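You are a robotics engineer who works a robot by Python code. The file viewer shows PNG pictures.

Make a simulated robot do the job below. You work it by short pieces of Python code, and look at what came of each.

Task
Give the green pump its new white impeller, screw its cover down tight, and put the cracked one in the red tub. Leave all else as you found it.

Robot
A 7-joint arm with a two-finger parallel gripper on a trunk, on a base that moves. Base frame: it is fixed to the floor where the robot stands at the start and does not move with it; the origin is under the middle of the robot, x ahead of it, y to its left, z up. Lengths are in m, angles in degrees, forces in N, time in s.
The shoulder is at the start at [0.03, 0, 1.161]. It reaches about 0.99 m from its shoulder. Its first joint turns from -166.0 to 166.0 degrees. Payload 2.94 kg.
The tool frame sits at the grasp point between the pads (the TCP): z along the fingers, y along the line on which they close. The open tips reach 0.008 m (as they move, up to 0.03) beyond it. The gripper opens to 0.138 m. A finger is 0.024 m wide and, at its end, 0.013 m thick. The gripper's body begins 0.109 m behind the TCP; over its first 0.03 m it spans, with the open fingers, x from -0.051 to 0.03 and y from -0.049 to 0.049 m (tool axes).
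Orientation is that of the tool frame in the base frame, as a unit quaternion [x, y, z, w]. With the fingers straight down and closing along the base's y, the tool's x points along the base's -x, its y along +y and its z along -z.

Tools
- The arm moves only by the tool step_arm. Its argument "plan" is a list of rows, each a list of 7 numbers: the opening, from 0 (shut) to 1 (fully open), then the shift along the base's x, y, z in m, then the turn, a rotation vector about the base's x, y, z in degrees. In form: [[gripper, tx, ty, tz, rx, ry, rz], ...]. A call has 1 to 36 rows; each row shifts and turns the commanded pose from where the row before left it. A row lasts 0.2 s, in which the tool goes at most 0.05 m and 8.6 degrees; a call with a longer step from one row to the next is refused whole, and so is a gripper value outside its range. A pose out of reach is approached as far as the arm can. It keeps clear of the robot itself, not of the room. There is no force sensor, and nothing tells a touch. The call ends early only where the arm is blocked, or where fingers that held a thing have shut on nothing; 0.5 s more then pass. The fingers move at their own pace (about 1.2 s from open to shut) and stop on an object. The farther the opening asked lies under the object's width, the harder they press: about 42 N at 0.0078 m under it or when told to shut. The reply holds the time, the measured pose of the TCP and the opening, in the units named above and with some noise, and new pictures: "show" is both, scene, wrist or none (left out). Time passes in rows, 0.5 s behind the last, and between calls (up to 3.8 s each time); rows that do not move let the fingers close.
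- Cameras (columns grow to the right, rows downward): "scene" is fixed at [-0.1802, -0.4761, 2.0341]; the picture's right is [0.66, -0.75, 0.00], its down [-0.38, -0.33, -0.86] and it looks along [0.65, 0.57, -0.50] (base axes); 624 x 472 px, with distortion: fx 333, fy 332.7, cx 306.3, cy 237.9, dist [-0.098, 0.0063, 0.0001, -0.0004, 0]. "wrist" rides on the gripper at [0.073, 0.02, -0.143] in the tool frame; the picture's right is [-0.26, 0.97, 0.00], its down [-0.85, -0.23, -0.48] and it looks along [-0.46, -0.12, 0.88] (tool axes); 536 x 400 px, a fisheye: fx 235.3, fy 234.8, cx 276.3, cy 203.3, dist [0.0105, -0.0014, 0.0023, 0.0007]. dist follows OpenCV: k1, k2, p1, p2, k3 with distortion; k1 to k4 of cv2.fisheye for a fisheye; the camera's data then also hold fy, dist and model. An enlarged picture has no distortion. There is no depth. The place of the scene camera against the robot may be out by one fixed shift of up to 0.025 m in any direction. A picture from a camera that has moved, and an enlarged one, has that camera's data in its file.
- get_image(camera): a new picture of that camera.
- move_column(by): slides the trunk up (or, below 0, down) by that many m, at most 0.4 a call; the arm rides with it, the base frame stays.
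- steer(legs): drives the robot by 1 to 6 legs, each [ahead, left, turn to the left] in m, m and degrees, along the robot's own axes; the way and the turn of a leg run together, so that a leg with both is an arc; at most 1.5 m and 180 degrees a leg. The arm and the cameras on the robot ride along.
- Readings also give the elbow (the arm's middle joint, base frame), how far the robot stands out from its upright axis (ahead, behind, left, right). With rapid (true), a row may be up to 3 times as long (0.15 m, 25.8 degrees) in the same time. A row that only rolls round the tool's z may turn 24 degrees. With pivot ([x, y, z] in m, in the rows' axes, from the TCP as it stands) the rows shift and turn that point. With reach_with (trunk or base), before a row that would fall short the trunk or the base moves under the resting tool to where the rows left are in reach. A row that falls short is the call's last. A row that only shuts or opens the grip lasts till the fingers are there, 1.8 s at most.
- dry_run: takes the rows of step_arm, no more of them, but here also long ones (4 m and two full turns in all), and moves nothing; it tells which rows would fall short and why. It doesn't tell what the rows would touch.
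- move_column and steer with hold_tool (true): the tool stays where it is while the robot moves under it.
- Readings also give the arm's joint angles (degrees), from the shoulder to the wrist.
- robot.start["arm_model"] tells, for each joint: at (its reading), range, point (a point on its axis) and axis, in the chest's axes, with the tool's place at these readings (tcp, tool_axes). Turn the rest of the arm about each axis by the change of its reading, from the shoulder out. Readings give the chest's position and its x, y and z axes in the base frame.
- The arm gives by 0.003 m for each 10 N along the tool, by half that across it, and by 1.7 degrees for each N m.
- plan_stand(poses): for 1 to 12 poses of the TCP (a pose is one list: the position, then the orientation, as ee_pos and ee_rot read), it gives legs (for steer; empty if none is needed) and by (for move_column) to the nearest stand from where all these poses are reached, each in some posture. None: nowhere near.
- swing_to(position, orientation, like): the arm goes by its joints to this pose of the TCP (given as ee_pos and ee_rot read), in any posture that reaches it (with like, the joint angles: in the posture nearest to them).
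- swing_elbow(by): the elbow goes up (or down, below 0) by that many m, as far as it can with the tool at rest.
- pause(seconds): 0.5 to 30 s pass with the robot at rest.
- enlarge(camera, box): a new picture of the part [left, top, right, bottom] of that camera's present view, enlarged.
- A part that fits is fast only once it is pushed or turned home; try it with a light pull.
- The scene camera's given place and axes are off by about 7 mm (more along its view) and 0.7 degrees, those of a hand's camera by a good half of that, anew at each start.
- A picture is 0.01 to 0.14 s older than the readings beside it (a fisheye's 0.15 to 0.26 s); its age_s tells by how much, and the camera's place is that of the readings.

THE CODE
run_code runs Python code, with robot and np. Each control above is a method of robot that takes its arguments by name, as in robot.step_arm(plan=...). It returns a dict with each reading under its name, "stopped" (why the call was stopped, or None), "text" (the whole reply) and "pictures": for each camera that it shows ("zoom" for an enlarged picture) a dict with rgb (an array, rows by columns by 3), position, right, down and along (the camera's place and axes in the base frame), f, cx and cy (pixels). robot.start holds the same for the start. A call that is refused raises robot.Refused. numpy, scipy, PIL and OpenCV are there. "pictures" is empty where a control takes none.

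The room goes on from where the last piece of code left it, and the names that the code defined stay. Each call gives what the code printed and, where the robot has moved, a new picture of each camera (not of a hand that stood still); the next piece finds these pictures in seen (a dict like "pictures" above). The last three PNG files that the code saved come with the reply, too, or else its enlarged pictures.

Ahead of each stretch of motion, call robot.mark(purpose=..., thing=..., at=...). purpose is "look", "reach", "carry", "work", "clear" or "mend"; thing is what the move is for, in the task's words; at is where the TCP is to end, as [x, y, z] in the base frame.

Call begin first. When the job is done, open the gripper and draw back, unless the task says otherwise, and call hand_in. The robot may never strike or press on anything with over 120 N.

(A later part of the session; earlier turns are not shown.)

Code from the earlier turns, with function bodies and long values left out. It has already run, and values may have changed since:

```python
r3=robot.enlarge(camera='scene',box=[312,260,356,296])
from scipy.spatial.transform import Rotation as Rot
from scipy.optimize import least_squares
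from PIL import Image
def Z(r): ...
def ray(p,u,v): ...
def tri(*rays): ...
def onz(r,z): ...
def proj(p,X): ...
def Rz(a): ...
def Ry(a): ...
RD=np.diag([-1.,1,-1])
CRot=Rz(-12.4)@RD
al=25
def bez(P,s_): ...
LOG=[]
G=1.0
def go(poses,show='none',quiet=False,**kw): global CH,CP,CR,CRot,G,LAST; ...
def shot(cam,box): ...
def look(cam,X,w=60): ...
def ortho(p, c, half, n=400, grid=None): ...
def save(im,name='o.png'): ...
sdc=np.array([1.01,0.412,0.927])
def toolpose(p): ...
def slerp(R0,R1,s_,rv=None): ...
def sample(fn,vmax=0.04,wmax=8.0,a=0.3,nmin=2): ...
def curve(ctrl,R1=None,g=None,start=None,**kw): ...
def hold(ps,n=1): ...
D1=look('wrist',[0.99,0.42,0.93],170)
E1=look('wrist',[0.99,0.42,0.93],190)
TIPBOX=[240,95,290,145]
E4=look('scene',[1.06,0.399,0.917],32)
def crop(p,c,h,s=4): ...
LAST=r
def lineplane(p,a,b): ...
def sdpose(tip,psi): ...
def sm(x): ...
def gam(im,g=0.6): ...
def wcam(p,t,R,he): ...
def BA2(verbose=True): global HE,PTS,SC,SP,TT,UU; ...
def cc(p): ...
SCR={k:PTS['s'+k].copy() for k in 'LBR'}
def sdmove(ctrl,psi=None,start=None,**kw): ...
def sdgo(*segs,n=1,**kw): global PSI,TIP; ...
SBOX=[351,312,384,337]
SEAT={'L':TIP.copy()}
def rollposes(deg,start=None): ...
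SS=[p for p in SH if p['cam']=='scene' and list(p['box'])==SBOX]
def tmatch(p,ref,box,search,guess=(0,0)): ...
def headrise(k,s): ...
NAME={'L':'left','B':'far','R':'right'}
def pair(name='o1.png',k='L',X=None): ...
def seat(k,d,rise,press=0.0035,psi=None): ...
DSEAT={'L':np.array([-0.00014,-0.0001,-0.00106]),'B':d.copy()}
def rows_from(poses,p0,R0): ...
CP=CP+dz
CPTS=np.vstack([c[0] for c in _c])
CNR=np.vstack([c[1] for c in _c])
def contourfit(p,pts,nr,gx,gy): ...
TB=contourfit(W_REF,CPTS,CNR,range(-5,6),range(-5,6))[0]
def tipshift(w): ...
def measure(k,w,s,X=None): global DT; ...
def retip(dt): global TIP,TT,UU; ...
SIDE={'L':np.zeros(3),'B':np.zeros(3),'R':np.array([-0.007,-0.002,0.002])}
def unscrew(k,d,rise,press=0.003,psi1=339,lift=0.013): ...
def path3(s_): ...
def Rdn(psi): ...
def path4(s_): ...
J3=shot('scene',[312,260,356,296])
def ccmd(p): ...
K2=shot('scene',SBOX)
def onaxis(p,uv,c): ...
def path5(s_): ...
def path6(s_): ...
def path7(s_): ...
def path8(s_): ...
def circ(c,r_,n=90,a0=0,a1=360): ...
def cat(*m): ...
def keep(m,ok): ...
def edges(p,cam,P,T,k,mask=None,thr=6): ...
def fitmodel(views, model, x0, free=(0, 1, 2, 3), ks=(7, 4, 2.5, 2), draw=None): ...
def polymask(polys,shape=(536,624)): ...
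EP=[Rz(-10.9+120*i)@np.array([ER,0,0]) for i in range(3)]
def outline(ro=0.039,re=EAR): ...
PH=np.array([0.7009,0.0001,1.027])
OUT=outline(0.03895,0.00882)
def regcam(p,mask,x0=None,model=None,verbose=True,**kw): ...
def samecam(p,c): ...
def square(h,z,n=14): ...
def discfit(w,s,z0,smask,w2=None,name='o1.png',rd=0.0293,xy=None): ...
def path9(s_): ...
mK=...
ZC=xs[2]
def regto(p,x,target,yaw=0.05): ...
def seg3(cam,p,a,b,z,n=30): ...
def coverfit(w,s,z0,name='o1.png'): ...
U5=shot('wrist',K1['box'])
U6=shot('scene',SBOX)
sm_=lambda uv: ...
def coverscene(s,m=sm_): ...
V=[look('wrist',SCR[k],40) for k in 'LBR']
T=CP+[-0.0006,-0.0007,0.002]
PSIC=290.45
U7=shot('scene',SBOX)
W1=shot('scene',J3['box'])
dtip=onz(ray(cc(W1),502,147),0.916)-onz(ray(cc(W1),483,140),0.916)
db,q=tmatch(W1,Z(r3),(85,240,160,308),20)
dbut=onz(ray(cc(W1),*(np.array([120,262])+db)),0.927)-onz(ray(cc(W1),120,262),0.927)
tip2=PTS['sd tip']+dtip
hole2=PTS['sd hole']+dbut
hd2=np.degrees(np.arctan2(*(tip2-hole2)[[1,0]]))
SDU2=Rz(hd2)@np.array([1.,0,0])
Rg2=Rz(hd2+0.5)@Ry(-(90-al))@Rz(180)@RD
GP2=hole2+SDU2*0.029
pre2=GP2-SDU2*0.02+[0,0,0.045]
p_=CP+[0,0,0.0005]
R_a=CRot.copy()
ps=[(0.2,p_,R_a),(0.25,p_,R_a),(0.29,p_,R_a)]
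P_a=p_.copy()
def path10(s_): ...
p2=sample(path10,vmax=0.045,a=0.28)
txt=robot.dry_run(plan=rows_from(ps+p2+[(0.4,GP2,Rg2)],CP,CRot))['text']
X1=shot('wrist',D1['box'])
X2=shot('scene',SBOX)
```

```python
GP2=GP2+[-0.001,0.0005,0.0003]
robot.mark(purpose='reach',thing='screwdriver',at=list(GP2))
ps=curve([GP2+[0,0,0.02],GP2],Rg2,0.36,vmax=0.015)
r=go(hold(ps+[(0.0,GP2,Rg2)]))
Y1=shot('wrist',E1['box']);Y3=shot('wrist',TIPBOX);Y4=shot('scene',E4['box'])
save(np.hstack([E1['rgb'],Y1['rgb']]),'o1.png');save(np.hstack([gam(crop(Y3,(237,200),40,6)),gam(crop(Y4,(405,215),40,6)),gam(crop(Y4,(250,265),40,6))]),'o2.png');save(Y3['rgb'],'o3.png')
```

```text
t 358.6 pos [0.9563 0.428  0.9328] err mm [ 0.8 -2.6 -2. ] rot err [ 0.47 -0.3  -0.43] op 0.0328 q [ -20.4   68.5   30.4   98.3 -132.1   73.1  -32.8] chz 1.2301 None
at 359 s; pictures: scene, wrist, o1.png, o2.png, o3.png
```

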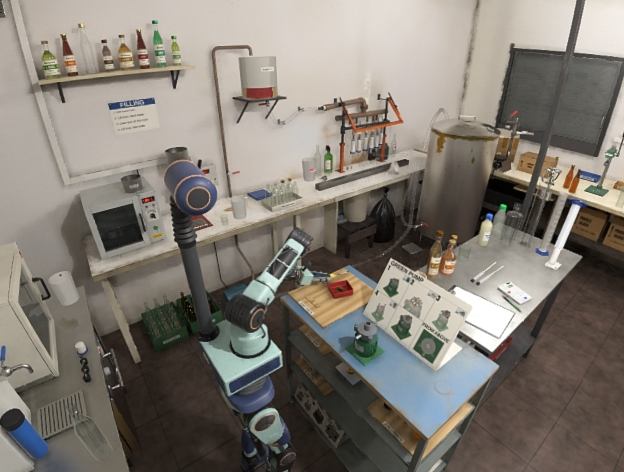

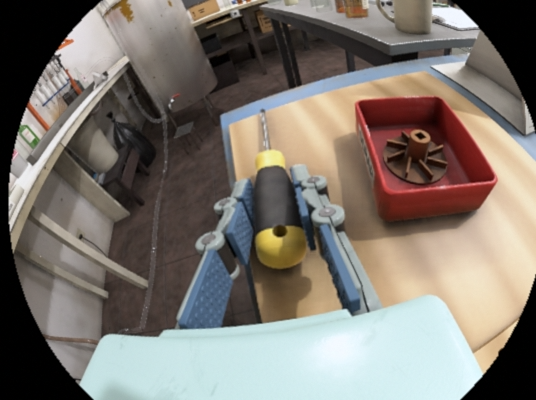

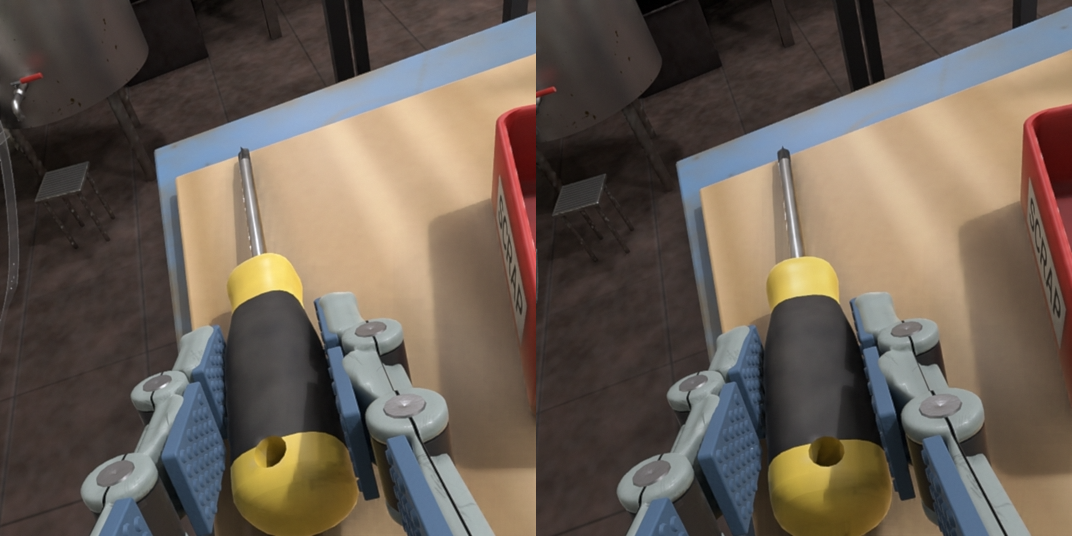

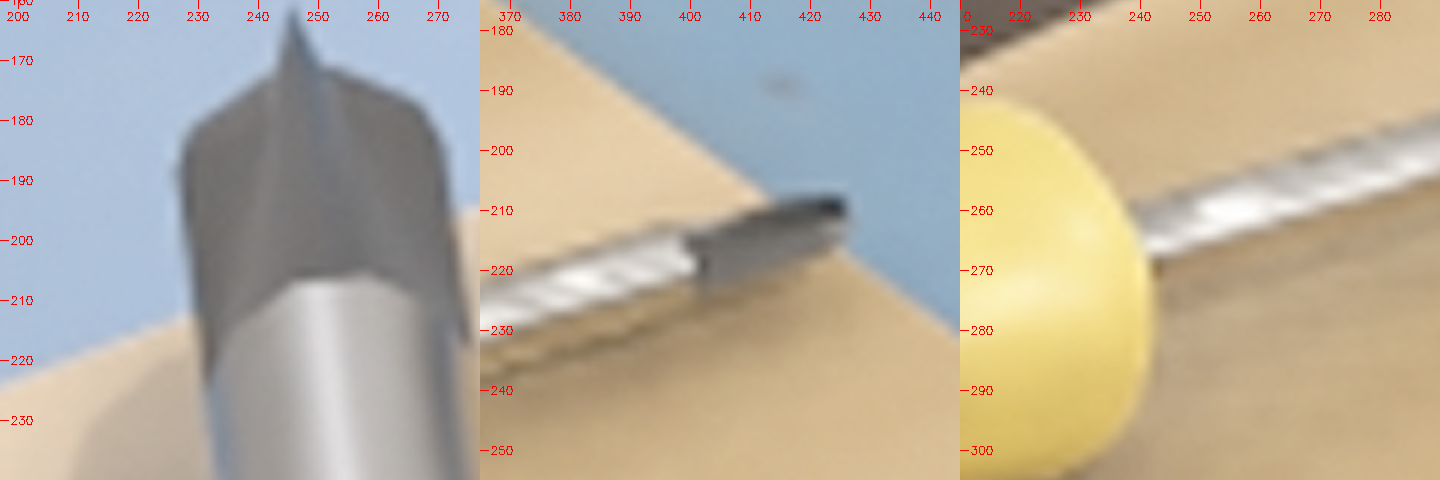

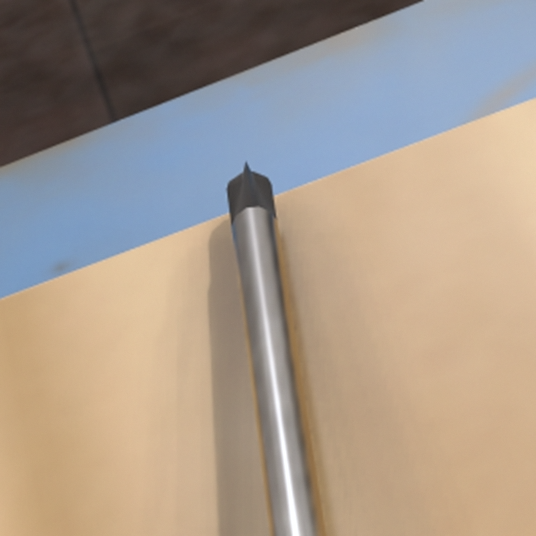

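```python
def regpose(p,ob):
    l=LOG[p['log']];t,R=toolpose(p);t=(l['p']+t+p['cp']+[0.0005,-0.0008,-0.001])/3;R=slerp(l['R'],R,0.5)
    def f(d):
        T=(t+d[:3],Rot.from_rotvec(d[3:]).as_matrix()@R)
        return np.r_[np.concatenate([proj(wcam(q,*T,HE),X)-uv for q,X,uv in ob])/1.0,d[:3]/.0006,d[3:]/.002]
    s=least_squares(f,np.zeros(6),x_scale=1e-3);print(s.fun.round(1))
    return t+s.x[:3],Rot.from_rotvec(s.x[3:]).as_matrix()@R
tY,RY=regpose(Y1,[(Y1,PTS['boardBL'],(164,188)),(Y1,PTS['tableBL'],(140,161))])
cY=wcam(Y3,tY,RY,HE)
tipw,e=tri(ray(cY,248.6,180.5),ray(cc(Y4),423.5,212.5));print(tipw,e)
o1,n1=lineplane(cY,(248.6,180.5),(294,530));o2,n2=lineplane(cc(Y4),(242,264),(423.5,212.5))
u=np.cross(n1,n2);u/=np.linalg.norm(u);u*=np.sign(u[0])
TT=RY.T@(tipw-tY);UU=RY.T@u;print(TT,UU,np.degrees(np.arctan2(UU[0],UU[2])),TT-0.16*UU)
GRIPPT=TT-0.145*UU
g_,p_,R_=sdpose([0,0,0],0);c_=wcam(Y3,p_,R_,HE)
for uv in [(245.8,161.5),(228.5,182),(268.5,178)]:
    d=onz(ray(c_,*uv),0);print(np.degrees(np.arctan2(d[1],d[0])),np.hypot(d[0],d[1]))
xv=fitmodel([(U5,ccmd(U5),mK)],OUT,list(U5['cp']+[0,0,-0.0363])+[0.7])[0];cV=regto(U5,xv,np.r_[PH[:2]+[.00046,.0006],ZC],-0.16)
HS={k:np.r_[(PH+Rz(0.05)@EP[i])[:2],1.0365] for k,i in (('B',0),('L',1),('R',2))};print(HS,SCR)
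save(np.vstack([np.hstack([gam(ortho(samecam(v,cV),HS[k]+[0,0,0.004],0.007,350,0.001)) for v,k in zip(V,'LBR')]),np.hstack([ortho(cc(X2),HS[k]+[0,0,0.004],0.007,350,0.001) for k in 'LBR'])]),'o1.png')
```

```text
[-0.   0.4  0.3  0.1 -0.3  0.  -0.5  0.   0.4 -0. ]
[1.1077 0.3751 0.9148] [0.0002, 0.0002]
[ 0.0511 -0.0015  0.1538] [ 0.352  -0.0074  0.936 ] 20.61125249973223 [-0.0053 -0.0003  0.004 ]
-10.847675217156828 0.0025019367373000484
80.56018506837826 0.0026613117496970705
-102.87388151292882 0.0028497103706364153
{'B': array([ 0.746 , -0.0085,  1.0365]), 'L': array([0.6858, 0.0435, 1.0365]), 'R': array([ 0.6709, -0.0346,  1.0365])} {'L': array([0.6856, 0.0435, 1.0365]), 'B': array([ 0.7453, -0.0085,  1.0366]), 'R': array([ 0.6702, -0.0347,  1.0365])}
at 359 s; pictures: o1.png
```

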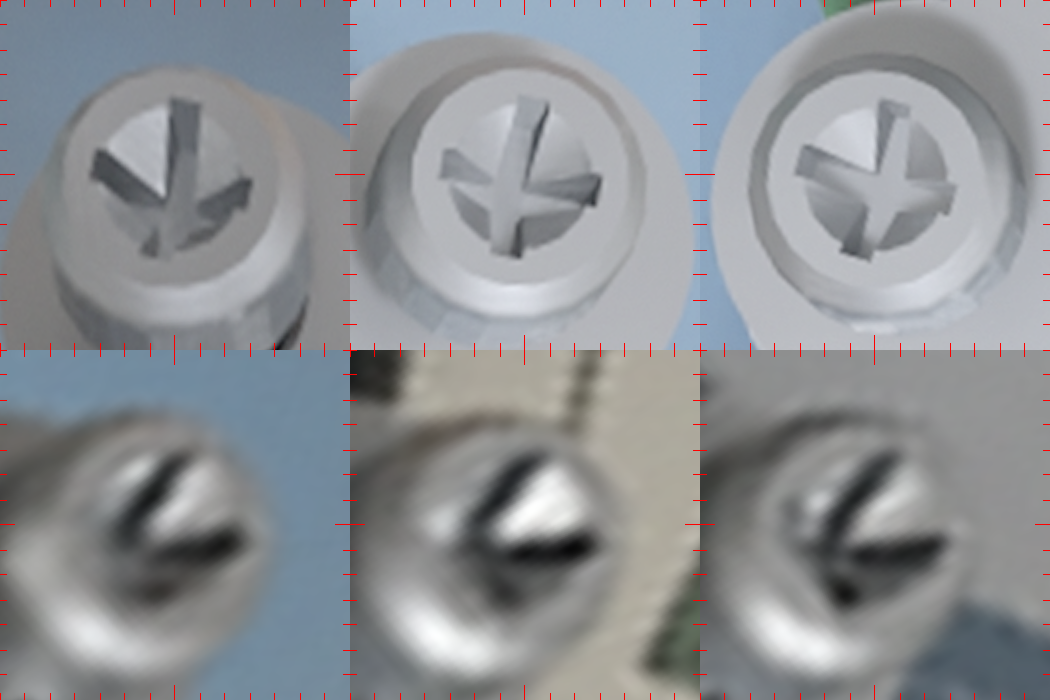

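```python
OFF=np.array([0.0007,-0.0008,-0.001])
P_a=CP.copy();R_a=CRot.copy();T=HS['L']-OFF+[0,0,0.012];g_,P_e,R_e=sdpose(T,270)
def path11(s_):
    p=bez([P_a,P_a+[0,0,0.10],[0.92,0.42,1.2],[0.72,0.18,1.31],P_e+[0,0.01,0.04],P_e],s_)
    return 0.0,p,slerp(R_a,R_e,sm((s_-0.12)/0.72))
ps=sample(path11,vmax=0.04,a=0.27);print(len(ps))
print([(p+R@TT).round(3) for g,p,R in ps[::2]])
txt=robot.dry_run(plan=rows_from(ps[1::2]+[sdpose(T,a) for a in range(270,-30,-20)]+[sdpose(T,-25)],CP,CRot))['text'];print(txt)
assert 'every row' in txt
robot.mark(purpose='carry',thing='screwdriver to the left cover screw',at=list(P_e))
go(hold(ps,3));TIP,PSI=T,270.
def tipshift(w):
    d_,q=contourfit(w,CPTS,CNR,range(-6,30),range(-40,30));return d_-TB,q
w,s=pair('o1.png','L');d=measure('L',w,s)
```

```text
38
[array([1.108, 0.378, 0.917]), array([1.108, 0.378, 0.924]), array([1.107, 0.378, 0.939]), array([1.104, 0.376, 0.963]), array([1.098, 0.371, 0.996]), array([1.08 , 0.353, 1.031]), array([1.051, 0.323, 1.056]), array([1.01 , 0.286, 1.071]), array([0.958, 0.247, 1.079]), array([0.899, 0.212, 1.083]), array([0.839, 0.182, 1.085]), array([0.785, 0.155, 1.087]), array([0.742, 0.129, 1.088]), array([0.711, 0.102, 1.085]), array([0.695, 0.075, 1.077]), array([0.688, 0.057, 1.067]), array([0.686, 0.049, 1.058]), array([0.685, 0.045, 1.053]), array([0.685, 0.044, 1.05 ])]
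every row is in reach
t 366.1 pos [0.6849 0.038  1.2128] err mm [ 0.  -0.3 -0. ] rot err [-0.33  0.41 -0.67] op 0.0328 q [  75.9   35.3   70.6   92.3  -14.3   82.7 -105.8] chz 1.2294 None
t 367.2 pos [0.6846 0.0372 1.2105] err mm [-0.3 -0.7 -0.9] rot err [-0.08  0.5  -0.73] op 0.0328 q [  75.6   35.7   70.3   91.9  -14.4   83.2 -105.8] chz 1.2294 None
ear q 5.8 tipshift [18.4 -3.3] q 6.67 scene tip [166.4 209.8] q 0.96
tip-screw mm [-2.67 -0.89 14.66] res [0.2 0.4 0.9 0.7]
at 367 s; pictures: scene, wrist, o1.png
```

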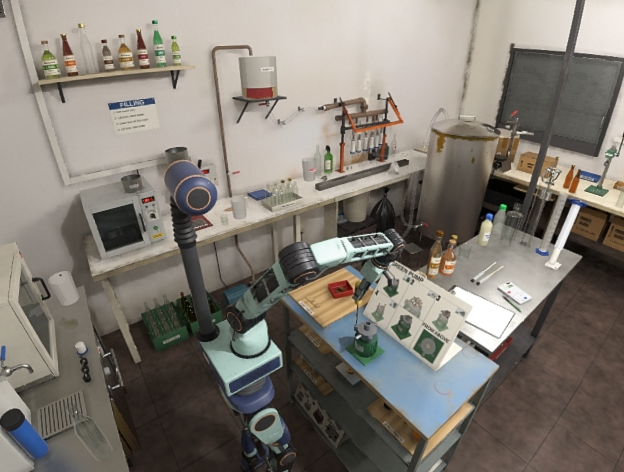

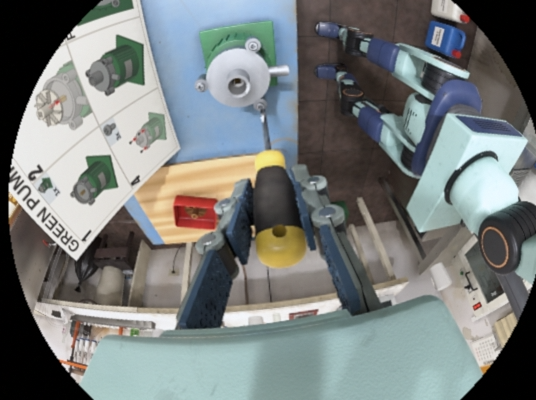

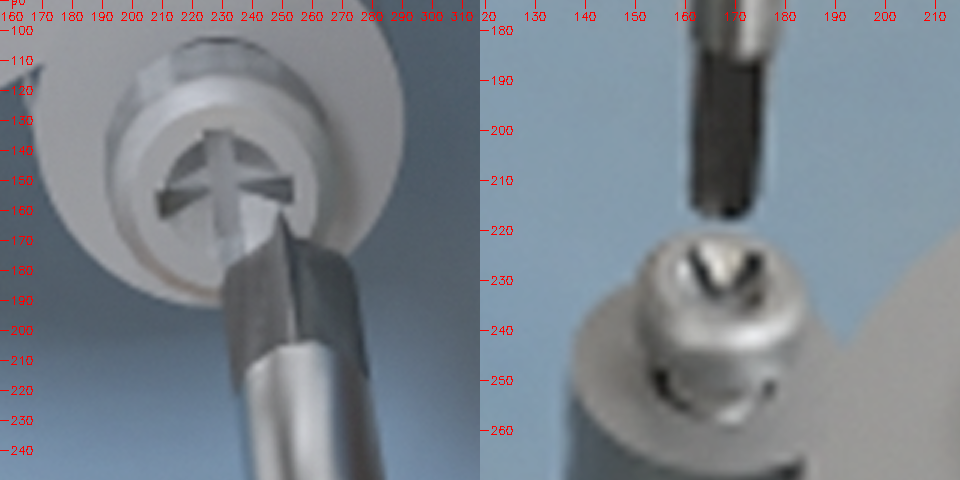

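```python
retip(DT)
def near(k,d,rise,gap=0.002,psi=None):
    T=TIP+[DSEAT[k][0],DSEAT[k][1],rise+gap]-d
    robot.mark(purpose='reach',thing=NAME[k]+' cover screw with the screwdriver',at=list(sdpose(T,PSI)[1]))
    sdgo(([np.r_[T[:2],(TIP[2]+T[2])/2],T],psi,dict(nmin=4)),n=2,quiet=True)
    w,s=pair('o0.png',k);return measure(k,w,s)
DSEAT['B']=np.array([0.0004,-0.0002,-0.0006])
d=near('L',d,0.004)
assert np.hypot(d[0],d[1])<0.0015
w,s=seat('L',d,0.004,press=0.0022);d=measure('L',w,s)
```

```text
TT change [-0.   0.8  0. ]
ear q 5.9 tipshift [18.6 -3.3] q 6.90 scene tip [166.  222.7] q 0.93
tip-screw mm [0.37 1.05 5.86] res [-0.  -0.1 -0.2 -0.2]
t 370.1 pos [0.6882 0.0366 1.2   ] err mm [ 1.3 -1.   2.4] rot err [ 0.24  0.66 -0.7 ] op 0.0328 q [  74.6   36.8   69.3   92.2  -15.    82.1 -105.7] chz 1.2294 None
ear q 5.8 tipshift [19.  -3.3] q 6.68 scene tip [167.4 231. ] q 0.97
tip-screw mm [ 0.06 -0.17  3.05] res [0.1 0.3 0.5 0.5]
at 370 s; pictures: scene, wrist, o0.png, o1.png
```

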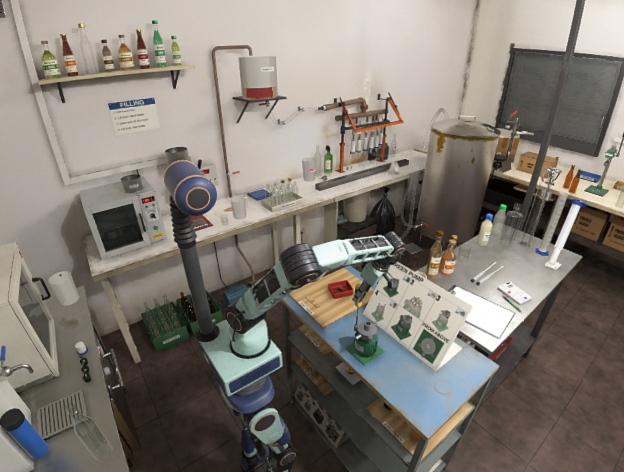

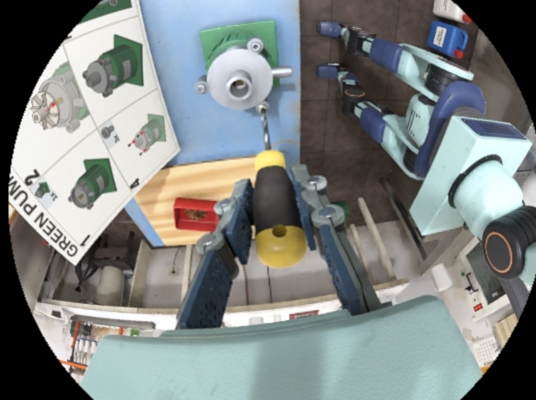

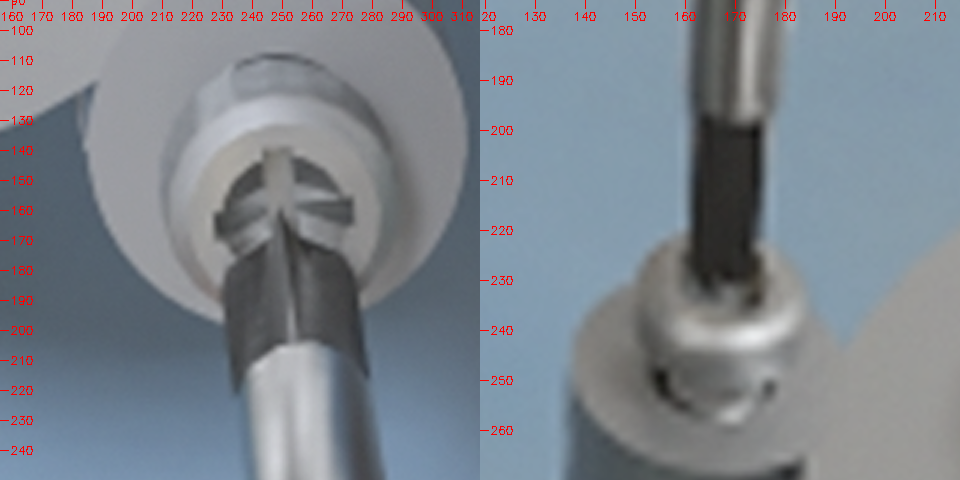

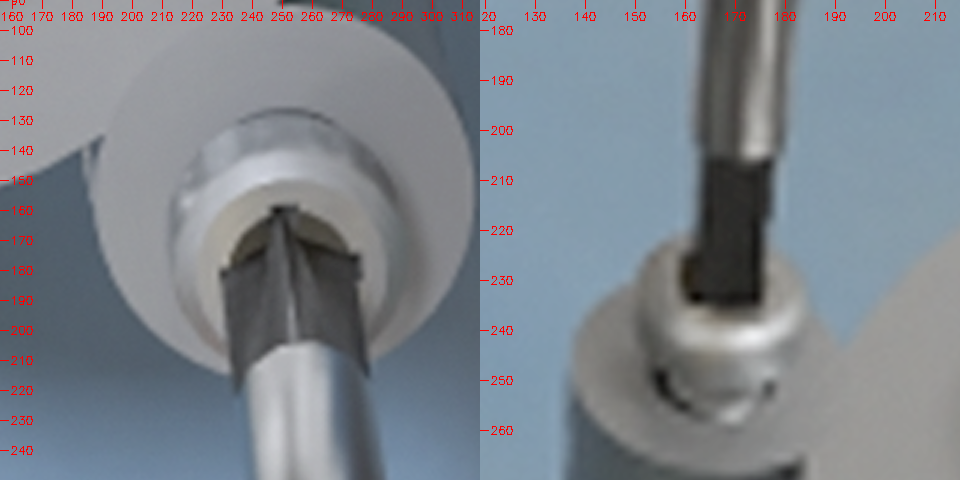

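```python
def screwin(k,d,rise,press=0.003,psi1=-21,lift=0.013,extra=0.0):
    T=TIP.copy() if d is None else TIP+DSEAT[k]+[0,0,rise-press]-d
    up=(psi1-PSI)/360*0.001-extra
    robot.mark(purpose='work',thing=NAME[k]+' cover screw: screw in',at=list(sdpose(T,psi1)[1]))
    H=np.r_[T[:2],TIP[2]];U=T+[0,0,up+lift]
    segs=[] if d is None else [([H,H,T],None,dict(nmin=4))]
    segs+=[([T+[0,0,up]],psi1,dict(wmax=8.5,a=0.06))]
    if lift: segs+=[([U,U,U+SIDE[k]],None,dict(nmin=4))]
    sdgo(*segs,quiet=True)
    SEAT[k]=T+[0,0,up];print('t',LAST['time'],'seat',SEAT[k],LAST['joint angles'],((LOG[-1]['p']-CP)*1e3).round(1))
    return pair(k=k)
w,s=screwin('L',None,0.004,extra=0.0008)
d=measure('L',w,s);h=headrise('L',s);headrise('L',X2);coverscene(s,None)
```

```text
t 379.0 seat [0.6864 0.0439 1.0341] [150.2, -57.0, 91.2, 82.6, 41.8, 106.8, 133.2] [ 0.5 -1.8  0.8]
ear q 4.8 tipshift [21.9  3.2] q 7.80 scene tip [176.6 211.1] q 0.89
tip-screw mm [ 1.32 -2.47 12.08] res [-0.4  0.6  1.4  0.8]
head shift [ 1.7 -5.2] q 0.87 rise mm 3.25
head shift [ 0.5 -7.1] q 0.92 rise mm 4.08
cover off mm [-0.08  0.23] yaw 0.19 0.23 228
at 379 s; pictures: scene, wrist, o1.png
```

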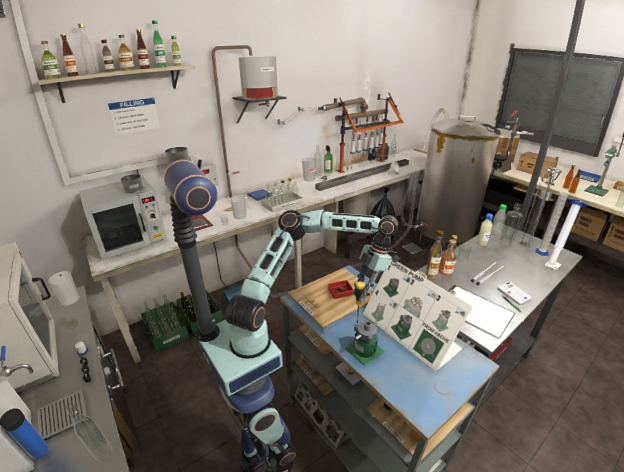

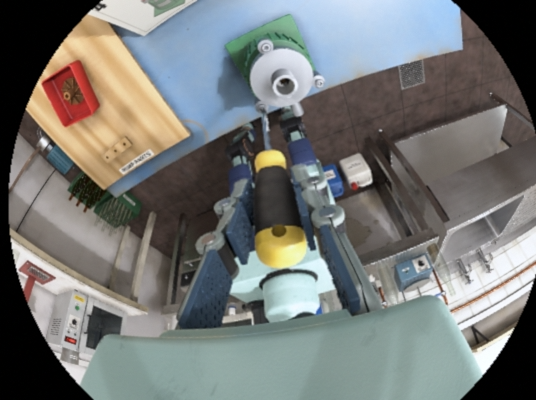

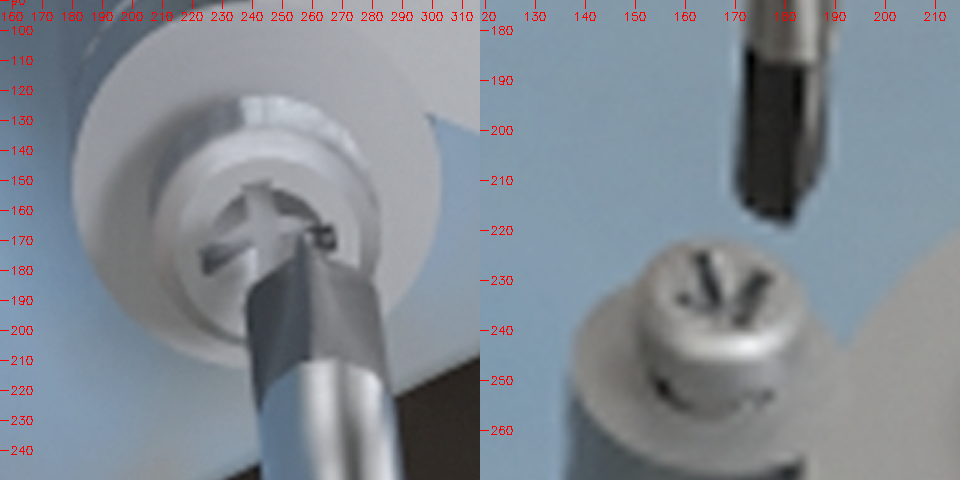

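```python
RISE={'L':0.00325};NEXT={'L':342}
print(LAST['elbow'])
def coarse_roll(deg,start=None):
    g,p,R=(G,CP.copy(),CRot.copy()) if start is None else start
    return [(g,p,R@Rz(deg*s_)) for s_ in np.linspace(0,1,7)[1:]]
T=TIP+HS['B']-HS['L']
for p0 in (361,271):
    sub=coarse_roll(-360)+[sdpose(T,p0)]+[sdpose(T-[0,0,0.01],a) for a in np.linspace(p0,p0-(330 if p0>300 else 285),16)]
    print(p0,robot.dry_run(plan=rows_from(sub,CP,CRot))['text'])
```

```text
[0.6125, 0.3154, 1.4276]
361 would fall short: row 6, 7, 8, 9, 10, 11, 12, 13, 14 (row 6: joint 1, 7 at its end (1 is at the shoulder); short by 0.002 m and 30.0 degrees; another posture of the arm reaches the last pose; with reach_with the robot looks for a place from which the rows are in reach)
271 would fall short: row 6, 7, 8, 9, 10 (row 6: joint 1, 7 at its end (1 is at the shoulder); short by 0.002 m and 30.0 degrees; another posture of the arm reaches the last pose; with reach_with the robot looks for a place from which the rows are in reach)
at 379 s; pictures: scene, wrist
```

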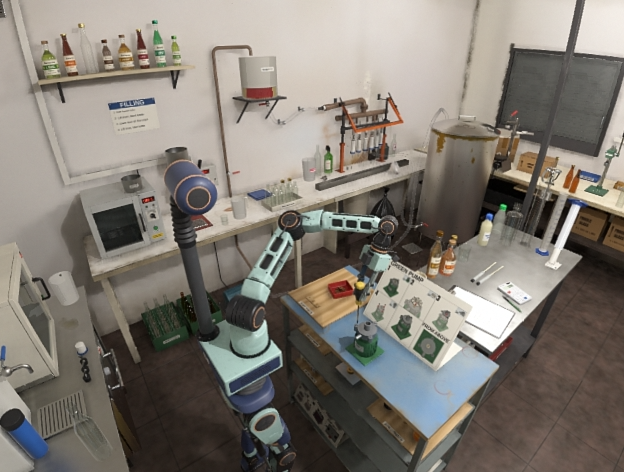

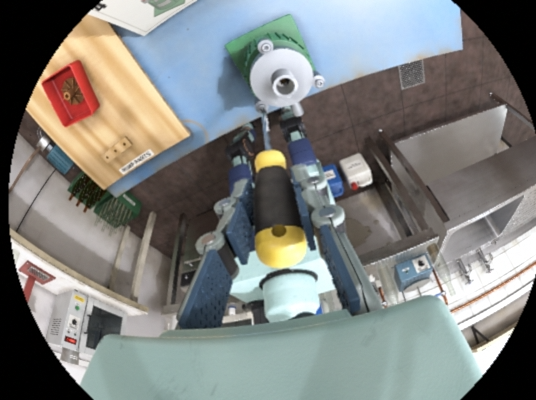

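```python
m=(HS['L']+HS['B'])/2-PH;m[2]=0;m=PH+m/np.linalg.norm(m)*0.075;m[2]=TIP[2]+0.008
TB_=SEAT['L']+HS['B']-HS['L']+[0,0,0.0125]
def wb(s_,p1,s0=0.55):
    return sdpose(bez([TIP,m,TB_],sm((s_-s0)/(1-s0))),PSI+(p1-PSI)*s_)
for s0 in (0.0,0.55):
  for p1 in (361,340,271):
    sub=[wb(s_,p1,s0) for s_ in np.linspace(0,1,21)[1:]]
    print(s0,p1,robot.dry_run(plan=rows_from(sub,CP,CRot))['text'])
```

```text
0.0 361 would fall short: row 15, 16, 17, 18, 19, 20 (row 15: joint 1, 6 at its end (1 is at the shoulder); short by 0.003 m and 3.0 degrees; another posture of the arm reaches the last pose; with reach_with the robot looks for a place from which the rows are in reach)
0.0 340 would fall short: row 16, 17, 18, 19, 20 (row 16: joint 1, 6 at its end (1 is at the shoulder); short by 0.005 m and 9.0 degrees; another posture of the arm reaches the last pose; with reach_with the robot looks for a place from which the rows are in reach)
0.0 271 would fall short: row 19, 20 (row 19: joint 1 at its end (1 is at the shoulder); short by 0.003 m and 13.0 degrees; another posture of the arm reaches the last pose; with reach_with the robot looks for a place from which the rows are in reach)
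0.55 361 would fall short: row 20 (row 20: joint 6, 7 at its end (1 is at the shoulder); short by 0.002 m and 6.0 degrees; another posture of the arm reaches the last pose; with reach_with the robot looks for a place from which the rows are in reach)
0.55 340 every row is in reach
0.55 271 every row is in reach
at 379 s; pictures: scene, wrist
```

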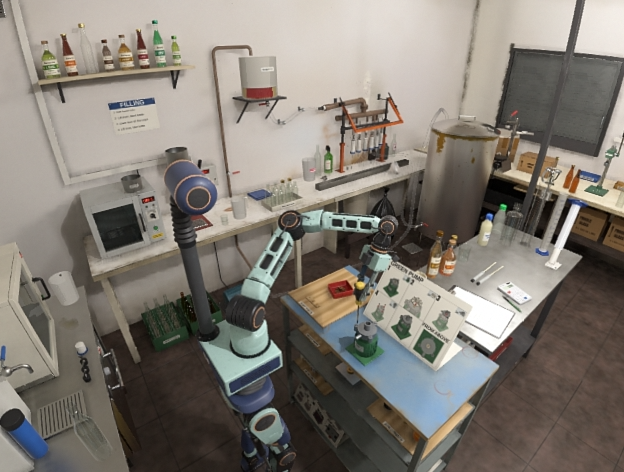

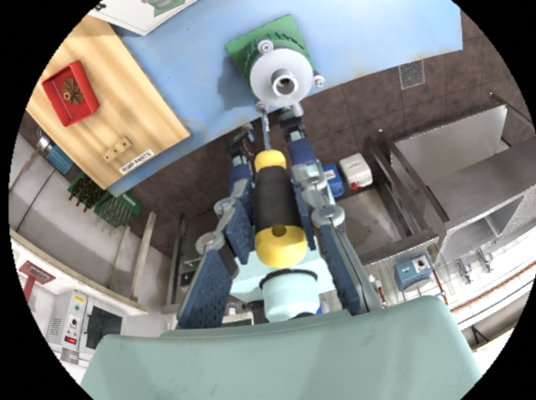

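```python
ps=sample(lambda s_:wb(s_,271,0.62),wmax=8.55,a=0.1);print(len(ps))
txt=robot.dry_run(plan=rows_from(ps[1::2]+[sdpose(TB_-[0,0,0.01],a) for a in np.linspace(271,-21,16)],CP,CRot))['text'];print(txt)
assert 'every row' in txt
robot.mark(purpose='reach',thing='far cover screw with the screwdriver',at=list(ps[-1][1]))
go(hold(ps,3));TIP,PSI=TB_.copy(),271.
def tipshift(w):
    d_,q=contourfit(w,CPTS,CNR,range(int(DT[0])-10,int(DT[0])+11),range(int(DT[1])-22,int(DT[1])+23));return d_-TB,q
w,s=pair('o1.png','B');d=measure('B',w,s)
```

```text
38
every row is in reach
t 386.7 pos [ 0.7494 -0.0149  1.2077] err mm [ 2.7 -1.1 -0.9] rot err [ 0.26  0.18 -0.92] op 0.0328 q [  57.7   40.2   50.6   73.1  -10.8   87.4 -109.3] chz 1.2311 None
t 387.8 pos [ 0.7497 -0.015   1.208 ] err mm [ 2.6 -0.6 -0.5] rot err [ 0.16  0.25 -0.79] op 0.0328 q [  56.6   41.4   50.9   71.2  -12.3   89.6 -112.6] chz 1.2311 None
ear q 5.7 tipshift [24.8  0.2] q 5.82 scene tip [416.3 186.6] q 0.84
tip-screw mm [ 0.48 -0.74 11.66] res [-0.  -0.1 -0.2 -0.2]
at 388 s; pictures: scene, wrist, o1.png
```

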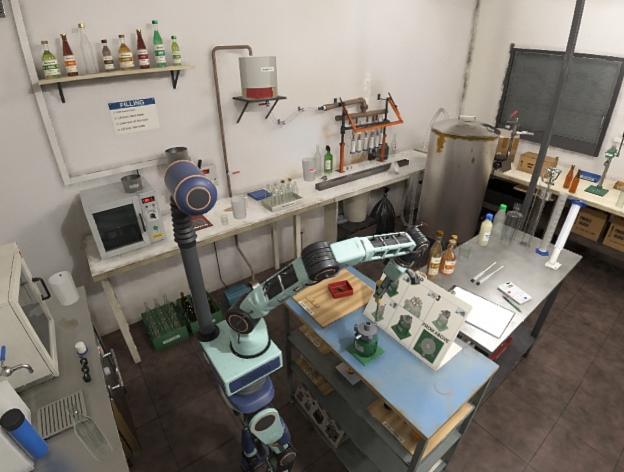

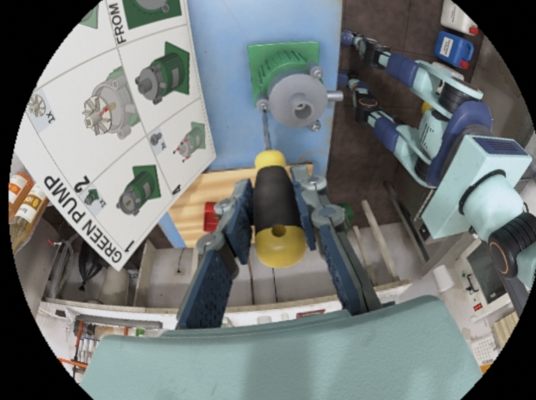

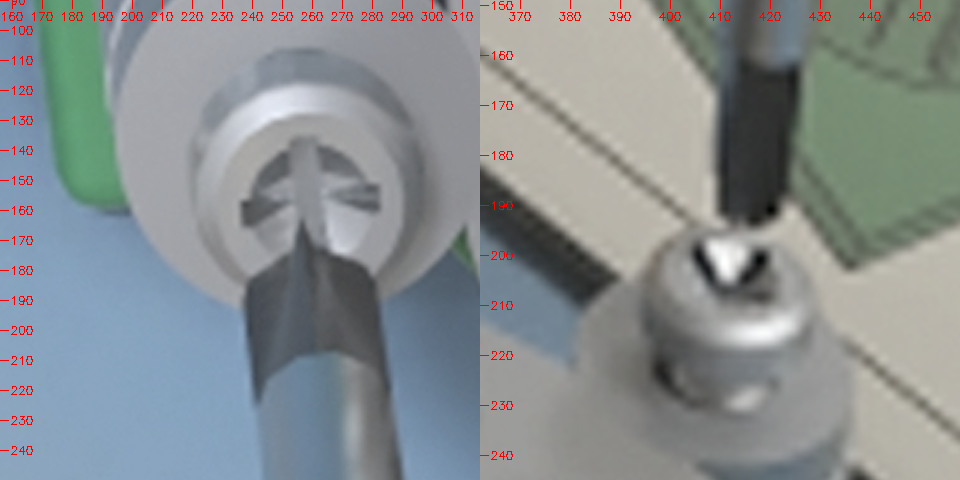

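```python
retip(DT)
w,s=seat('B',d,0.004,press=0.0025);d=measure('B',w,s)
save(np.array(Image.open('o1.png')),'o0.png')
e=d-DSEAT['B']-[0,0,0.004];print(e*1e3)
assert np.hypot(e[0],e[1])<0.0007 and abs(e[2])<0.0008
w,s=screwin('B',None,0.004,extra=0.0006)
d=measure('B',w,s);h=headrise('B',s);headrise('B',X2);coverscene(s,None)
```

```text
TT change [-0.7  0.7  0.3]
t 389.1 pos [ 0.7466 -0.0141  1.2003] err mm [ 0.1 -0.3  3. ] rot err [-0.25  0.02 -0.91] op 0.0328 q [  57.    41.2   50.8   73.   -12.3   87.8 -112.7] chz 1.2312 None
ear q 5.4 tipshift [20.1 -1.8] q 5.62 scene tip [411.5 205.1] q 0.82
tip-screw mm [ 0.23 -0.14  3.3 ] res [0.  0.  0.1 0.1]
[-0.1652  0.0632 -0.0997]
t 398.1 seat [ 0.7452 -0.0067  1.034 ] [17.3, 39.4, 0.2, 60.2, -3.6, 100.7, 172.2] [-1.2  0.4 -0.2]
ear q 7.1 tipshift [27.   6.5] q 6.54 scene tip [411.4 188.2] q 0.77
tip-screw mm [-1.16 -0.   11.68] res [ 0.  -0.  -0.1 -0. ]
head shift [ 3.1 -5.5] q 0.85 rise mm 3.40
head shift [ 1.7 -7.3] q 0.80 rise mm 4.17
cover off mm [-0.09  0.23] yaw 0.19 0.24 231
at 398 s; pictures: scene, wrist, o0.png, o1.png
```

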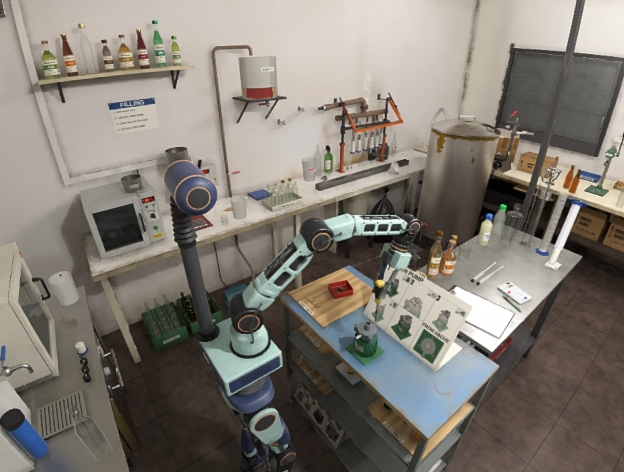

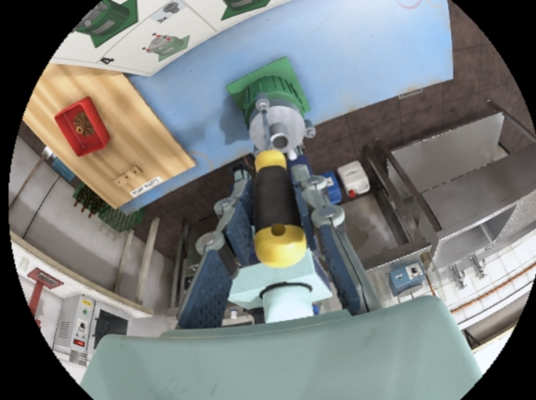

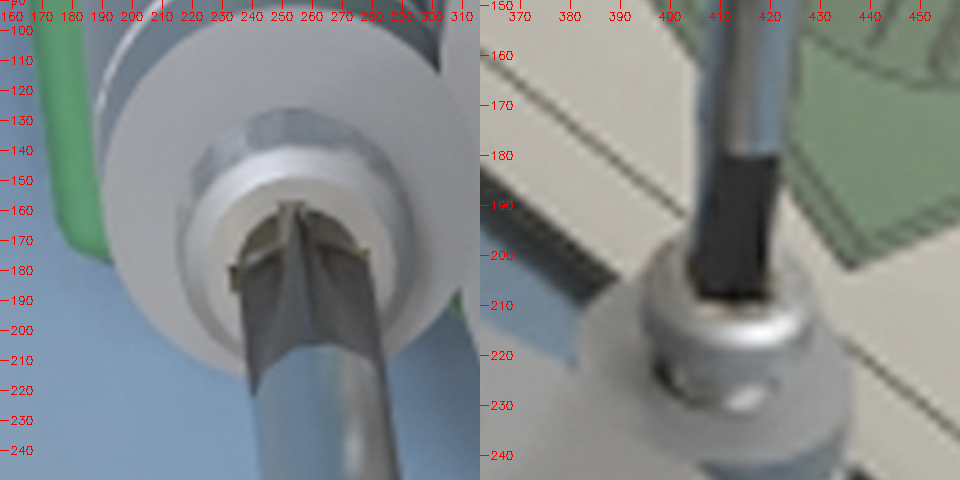

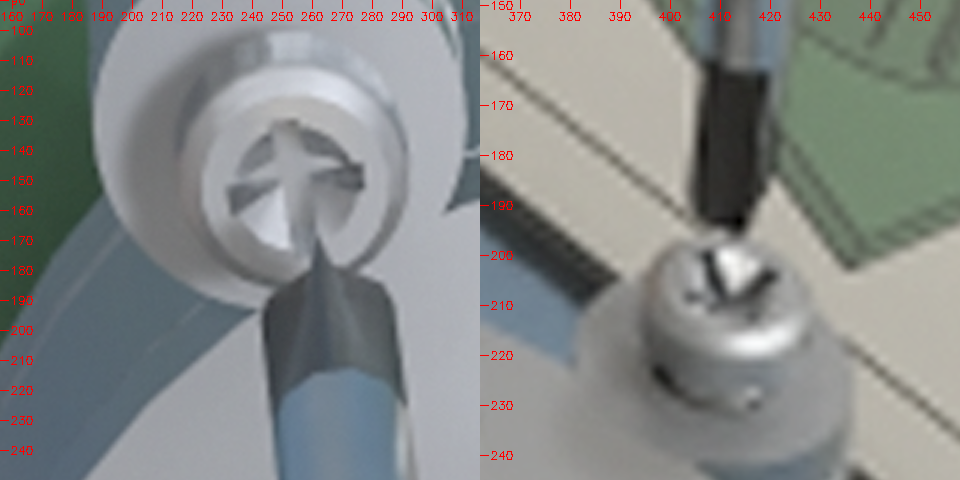

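```python
RISE['B']=0.00325;NEXT['B']=342
def plan_next(k0,k1,psi,h=0.008):
    T=SEAT[k0]-[0,0,RISE[k0]]+HS[k1]-HS[k0]+[0,0,RISE[k1]+0.003+h]
    m=(HS[k0]+HS[k1])/2-PH;m[2]=0;m=PH+m/np.linalg.norm(m)*0.075;m[2]=T[2]+0.010
    ps=rollposes(-360)
    p2,st=sdmove([m,T],psi,start=(TIP,PSI+360),vmax=0.02)
    sub=ps[1::2]+[ps[-1]]+p2[1::2]+[p2[-1]]+[sdpose(T-[0,0,0.01],a) for a in np.linspace(psi,-21,15)]
    txt=robot.dry_run(plan=rows_from(sub,CP,CRot))['text'];print(psi,txt)
    return ('every row' in txt),ps+p2,st
RISE['R']=0.004
for psi in (357,268):
    ok,ps,st=plan_next('B','R',psi)
    if ok: break
assert ok
robot.mark(purpose='reach',thing='right cover screw with the screwdriver',at=list(ps[-1][1]))
go(hold(ps,3));TIP,PSI=st
w,s=pair('o1.png','R');d=measure('R',w,s)
```

```text
357 every row is in reach
t 404.0 pos [ 0.6775 -0.0326  1.2063] err mm [ 0.3 -0.6 -1.3] rot err [-0.39  0.02 -0.97] op 0.0328 q [  63.    56.8   85.9   79.2  -54.8  113.1 -172.3] chz 1.2311 None
ear q 6.6 tipshift [30.   6.1] q 5.67 scene tip [355.7 370.4] q 0.88
tip-screw mm [-0.49 -0.42  9.22] res [-0.  0.  0.  0.]
at 404 s; pictures: scene, wrist, o1.png
```

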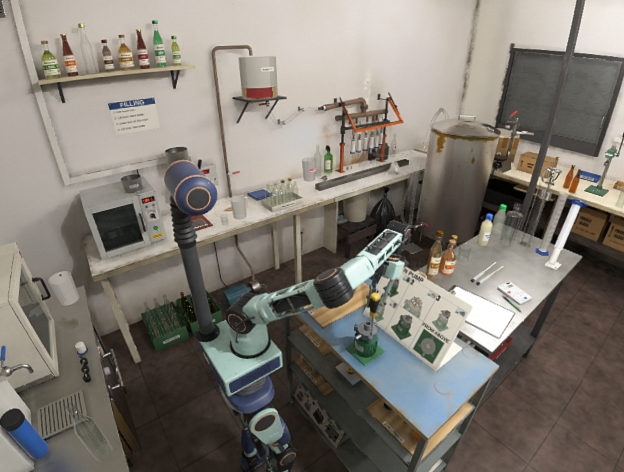

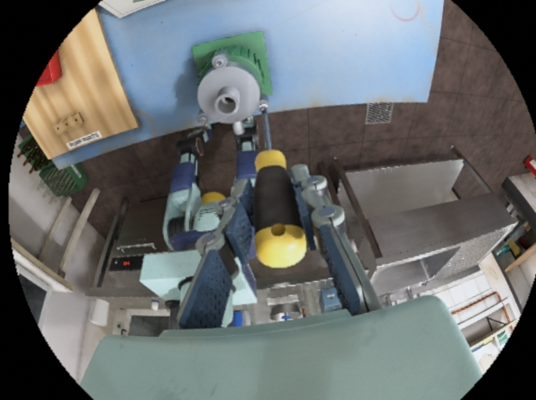

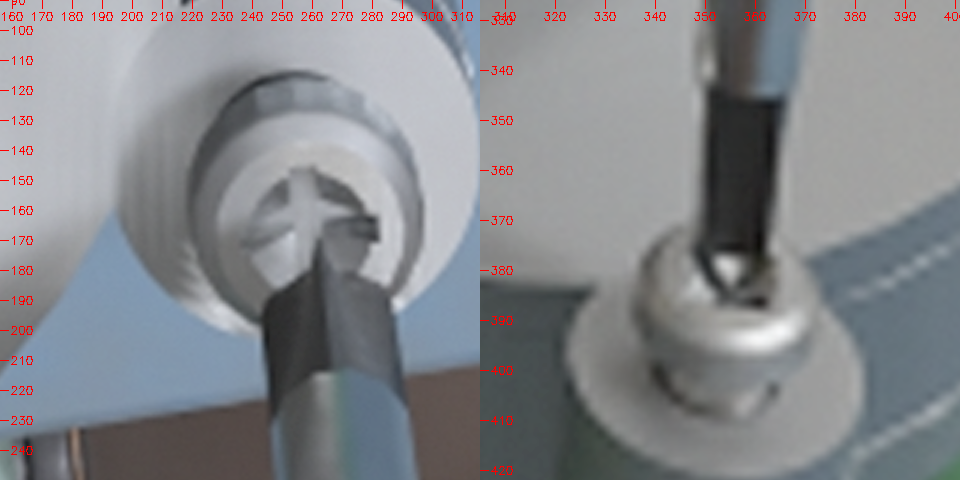

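```python
print(LAST['elbow'])
retip(DT-[2,1])
w,s=seat('R',d-[0.0003,-0.0002,0],0.004,press=0.002);d=measure('R',w,s)
save(np.array(Image.open('o1.png')),'o0.png')
e=d-DSEAT['R']-[0,0,0.004];print(e*1e3)
assert np.hypot(e[0],e[1])<0.0007 and abs(e[2])<0.001
w,s=screwin('R',None,0.004,extra=0.0006)
d=measure('R',w,s);h=headrise('R',s);headrise('R',X2);coverscene(s,None)
```

```text
[0.4227, -0.0278, 1.4252]
TT change [-0.7  0.2  0.3]
t 405.3 pos [ 0.6772 -0.0325  1.2002] err mm [-0.7 -0.6  0.9] rot err [-0.38  0.25 -0.97] op 0.0328 q [  62.7   57.2   85.4   79.3  -55.   112.7 -172.2] chz 1.2312 None
ear q 6.7 tipshift [30.8  5.6] q 5.41 scene tip [355.2 381.2] q 0.88
tip-screw mm [ 0.4  -0.46  3.78] res [-0.3  0.2  0.7  0.3]
[ 0.212  -0.1024  0.1469]
t 416.5 seat [ 0.67   -0.0329  1.0358] [33.9, 30.0, 15.6, 76.5, -11.9, 94.7, 171.7] [ 0.6  1.4 -1.8]
ear q 6.4 tipshift [29.8  8.6] q 5.85 scene tip [347.4 370.1] q 0.83
tip-screw mm [-6.59 -1.08 14.53] res [-0.3  0.3  0.8  0.5]
head shift [ 2.9 -4.9] q 0.90 rise mm 3.09
head shift [ 2.1 -7.5] q 0.87 rise mm 4.22
cover off mm [-0.07  0.23] yaw 0.19 0.24 229
at 417 s; pictures: scene, wrist, o0.png, o1.png
```

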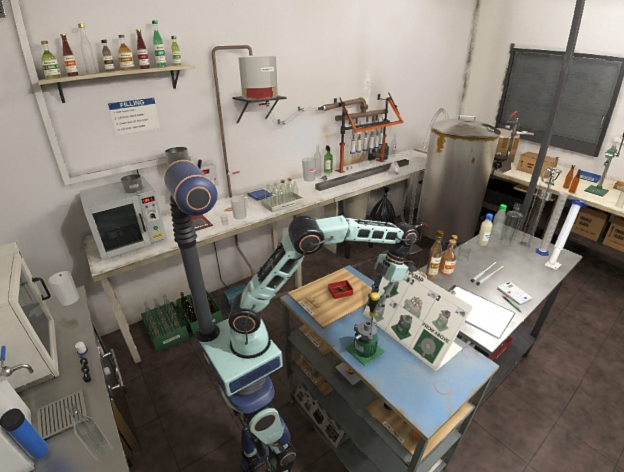

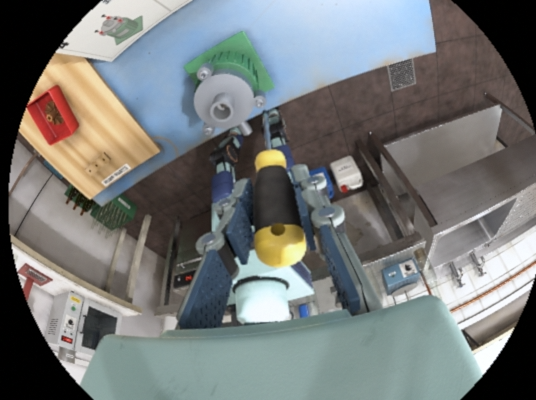

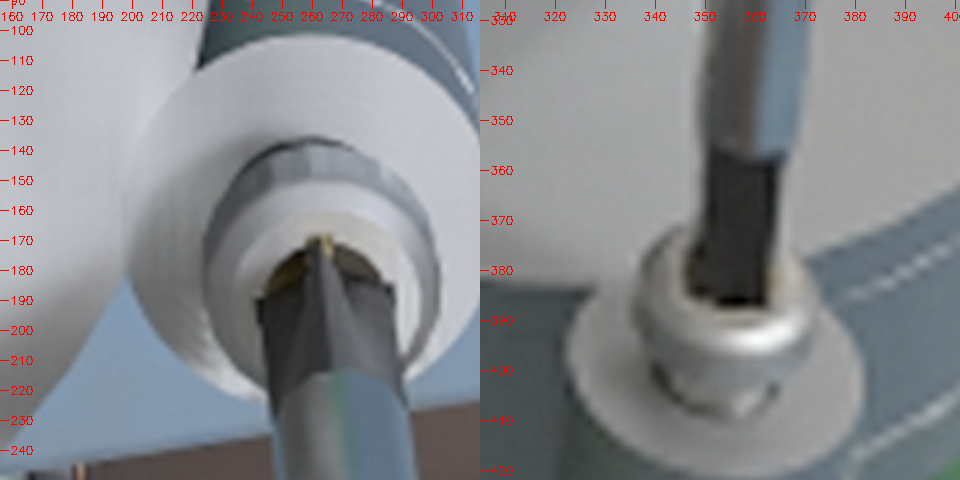

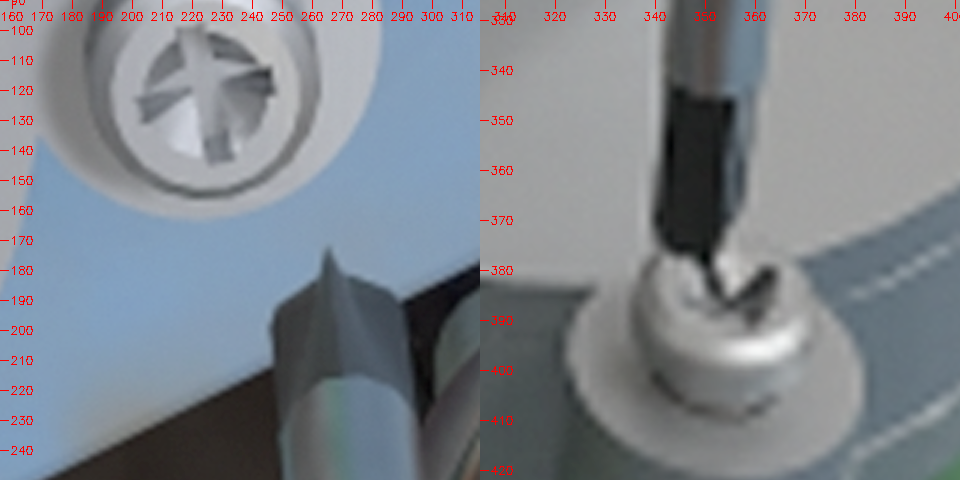

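```python
RISE['R']=0.003;NEXT={'L':343,'B':343.5,'R':344}
def windfwd(k,h=0.009,psi1=-21):
    global TIP,PSI
    psi=NEXT[k];ps=rollposes(-360);T=SEAT[k]+[0,0,h]
    p2,st=sdmove([T],psi,start=(TIP,PSI+360),nmin=2)
    sub=ps[1::2]+[ps[-1]]+[p2[-1]]+[sdpose(SEAT[k],a) for a in np.linspace(psi,psi1,22)]
    txt=robot.dry_run(plan=rows_from(sub,CP,CRot))['text']
    assert 'every row' in txt,txt
    robot.mark(purpose='work',thing=NAME[k]+' cover screw: wind the wrist back for the next stroke',at=list(p2[-1][1]))
    go(hold(ps+p2,2),quiet=True);TIP,PSI=st
    w,s=pair('o0.png',k);d=measure(k,w,s)
    assert np.hypot(*(d-DSEAT[k])[:2])<0.0045 and d[2]>RISE[k]+0.001
    return d
for n in range(2):
    d=windfwd('R')
    w,s=screwin('R',d,RISE['R'])
    h=headrise('R',s);RISE['R']-=0.001
    assert abs(h-0.00012-RISE['R'])<0.0004
d=measure('R',w,s)
```

```text
ear q 6.3 tipshift [30.5  8.3] q 5.37 scene tip [359.  367.5] q 0.87
tip-screw mm [ 0.87 -0.69  9.53] res [ 0.  -0.  -0.1 -0. ]
t 432.8 seat [ 0.6693 -0.0326  1.0339] [32.6, 29.8, 13.1, 76.6, -10.9, 94.4, 170.5] [-1.3 -0.5 -1.8]
head shift [ 2.6 -2.2] q 0.74 rise mm 1.92
ear q 6.4 tipshift [ 26.8 -12.9] q 5.39 scene tip [352.8 374.5] q 0.86
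tip-screw mm [ 0.82 -0.01  5.42] res [-1.1  1.1  2.9  1.6]
t 449.0 seat [ 0.6686 -0.0329  1.0351] [35.0, 30.3, 17.4, 76.3, -12.8, 95.0, 172.3] [ 1.6 -0.4 -0.6]
head shift [ 2.4 -0.4] q 0.83 rise mm 1.16
ear q 6.7 tipshift [25.9 -2.5] q 6.38 scene tip [353.3 371.1] q 0.83
tip-screw mm [-5.42 -2.32 14.14] res [-0.1  0.1  0.4  0.2]
at 449 s; pictures: scene, wrist, o0.png, o1.png
```

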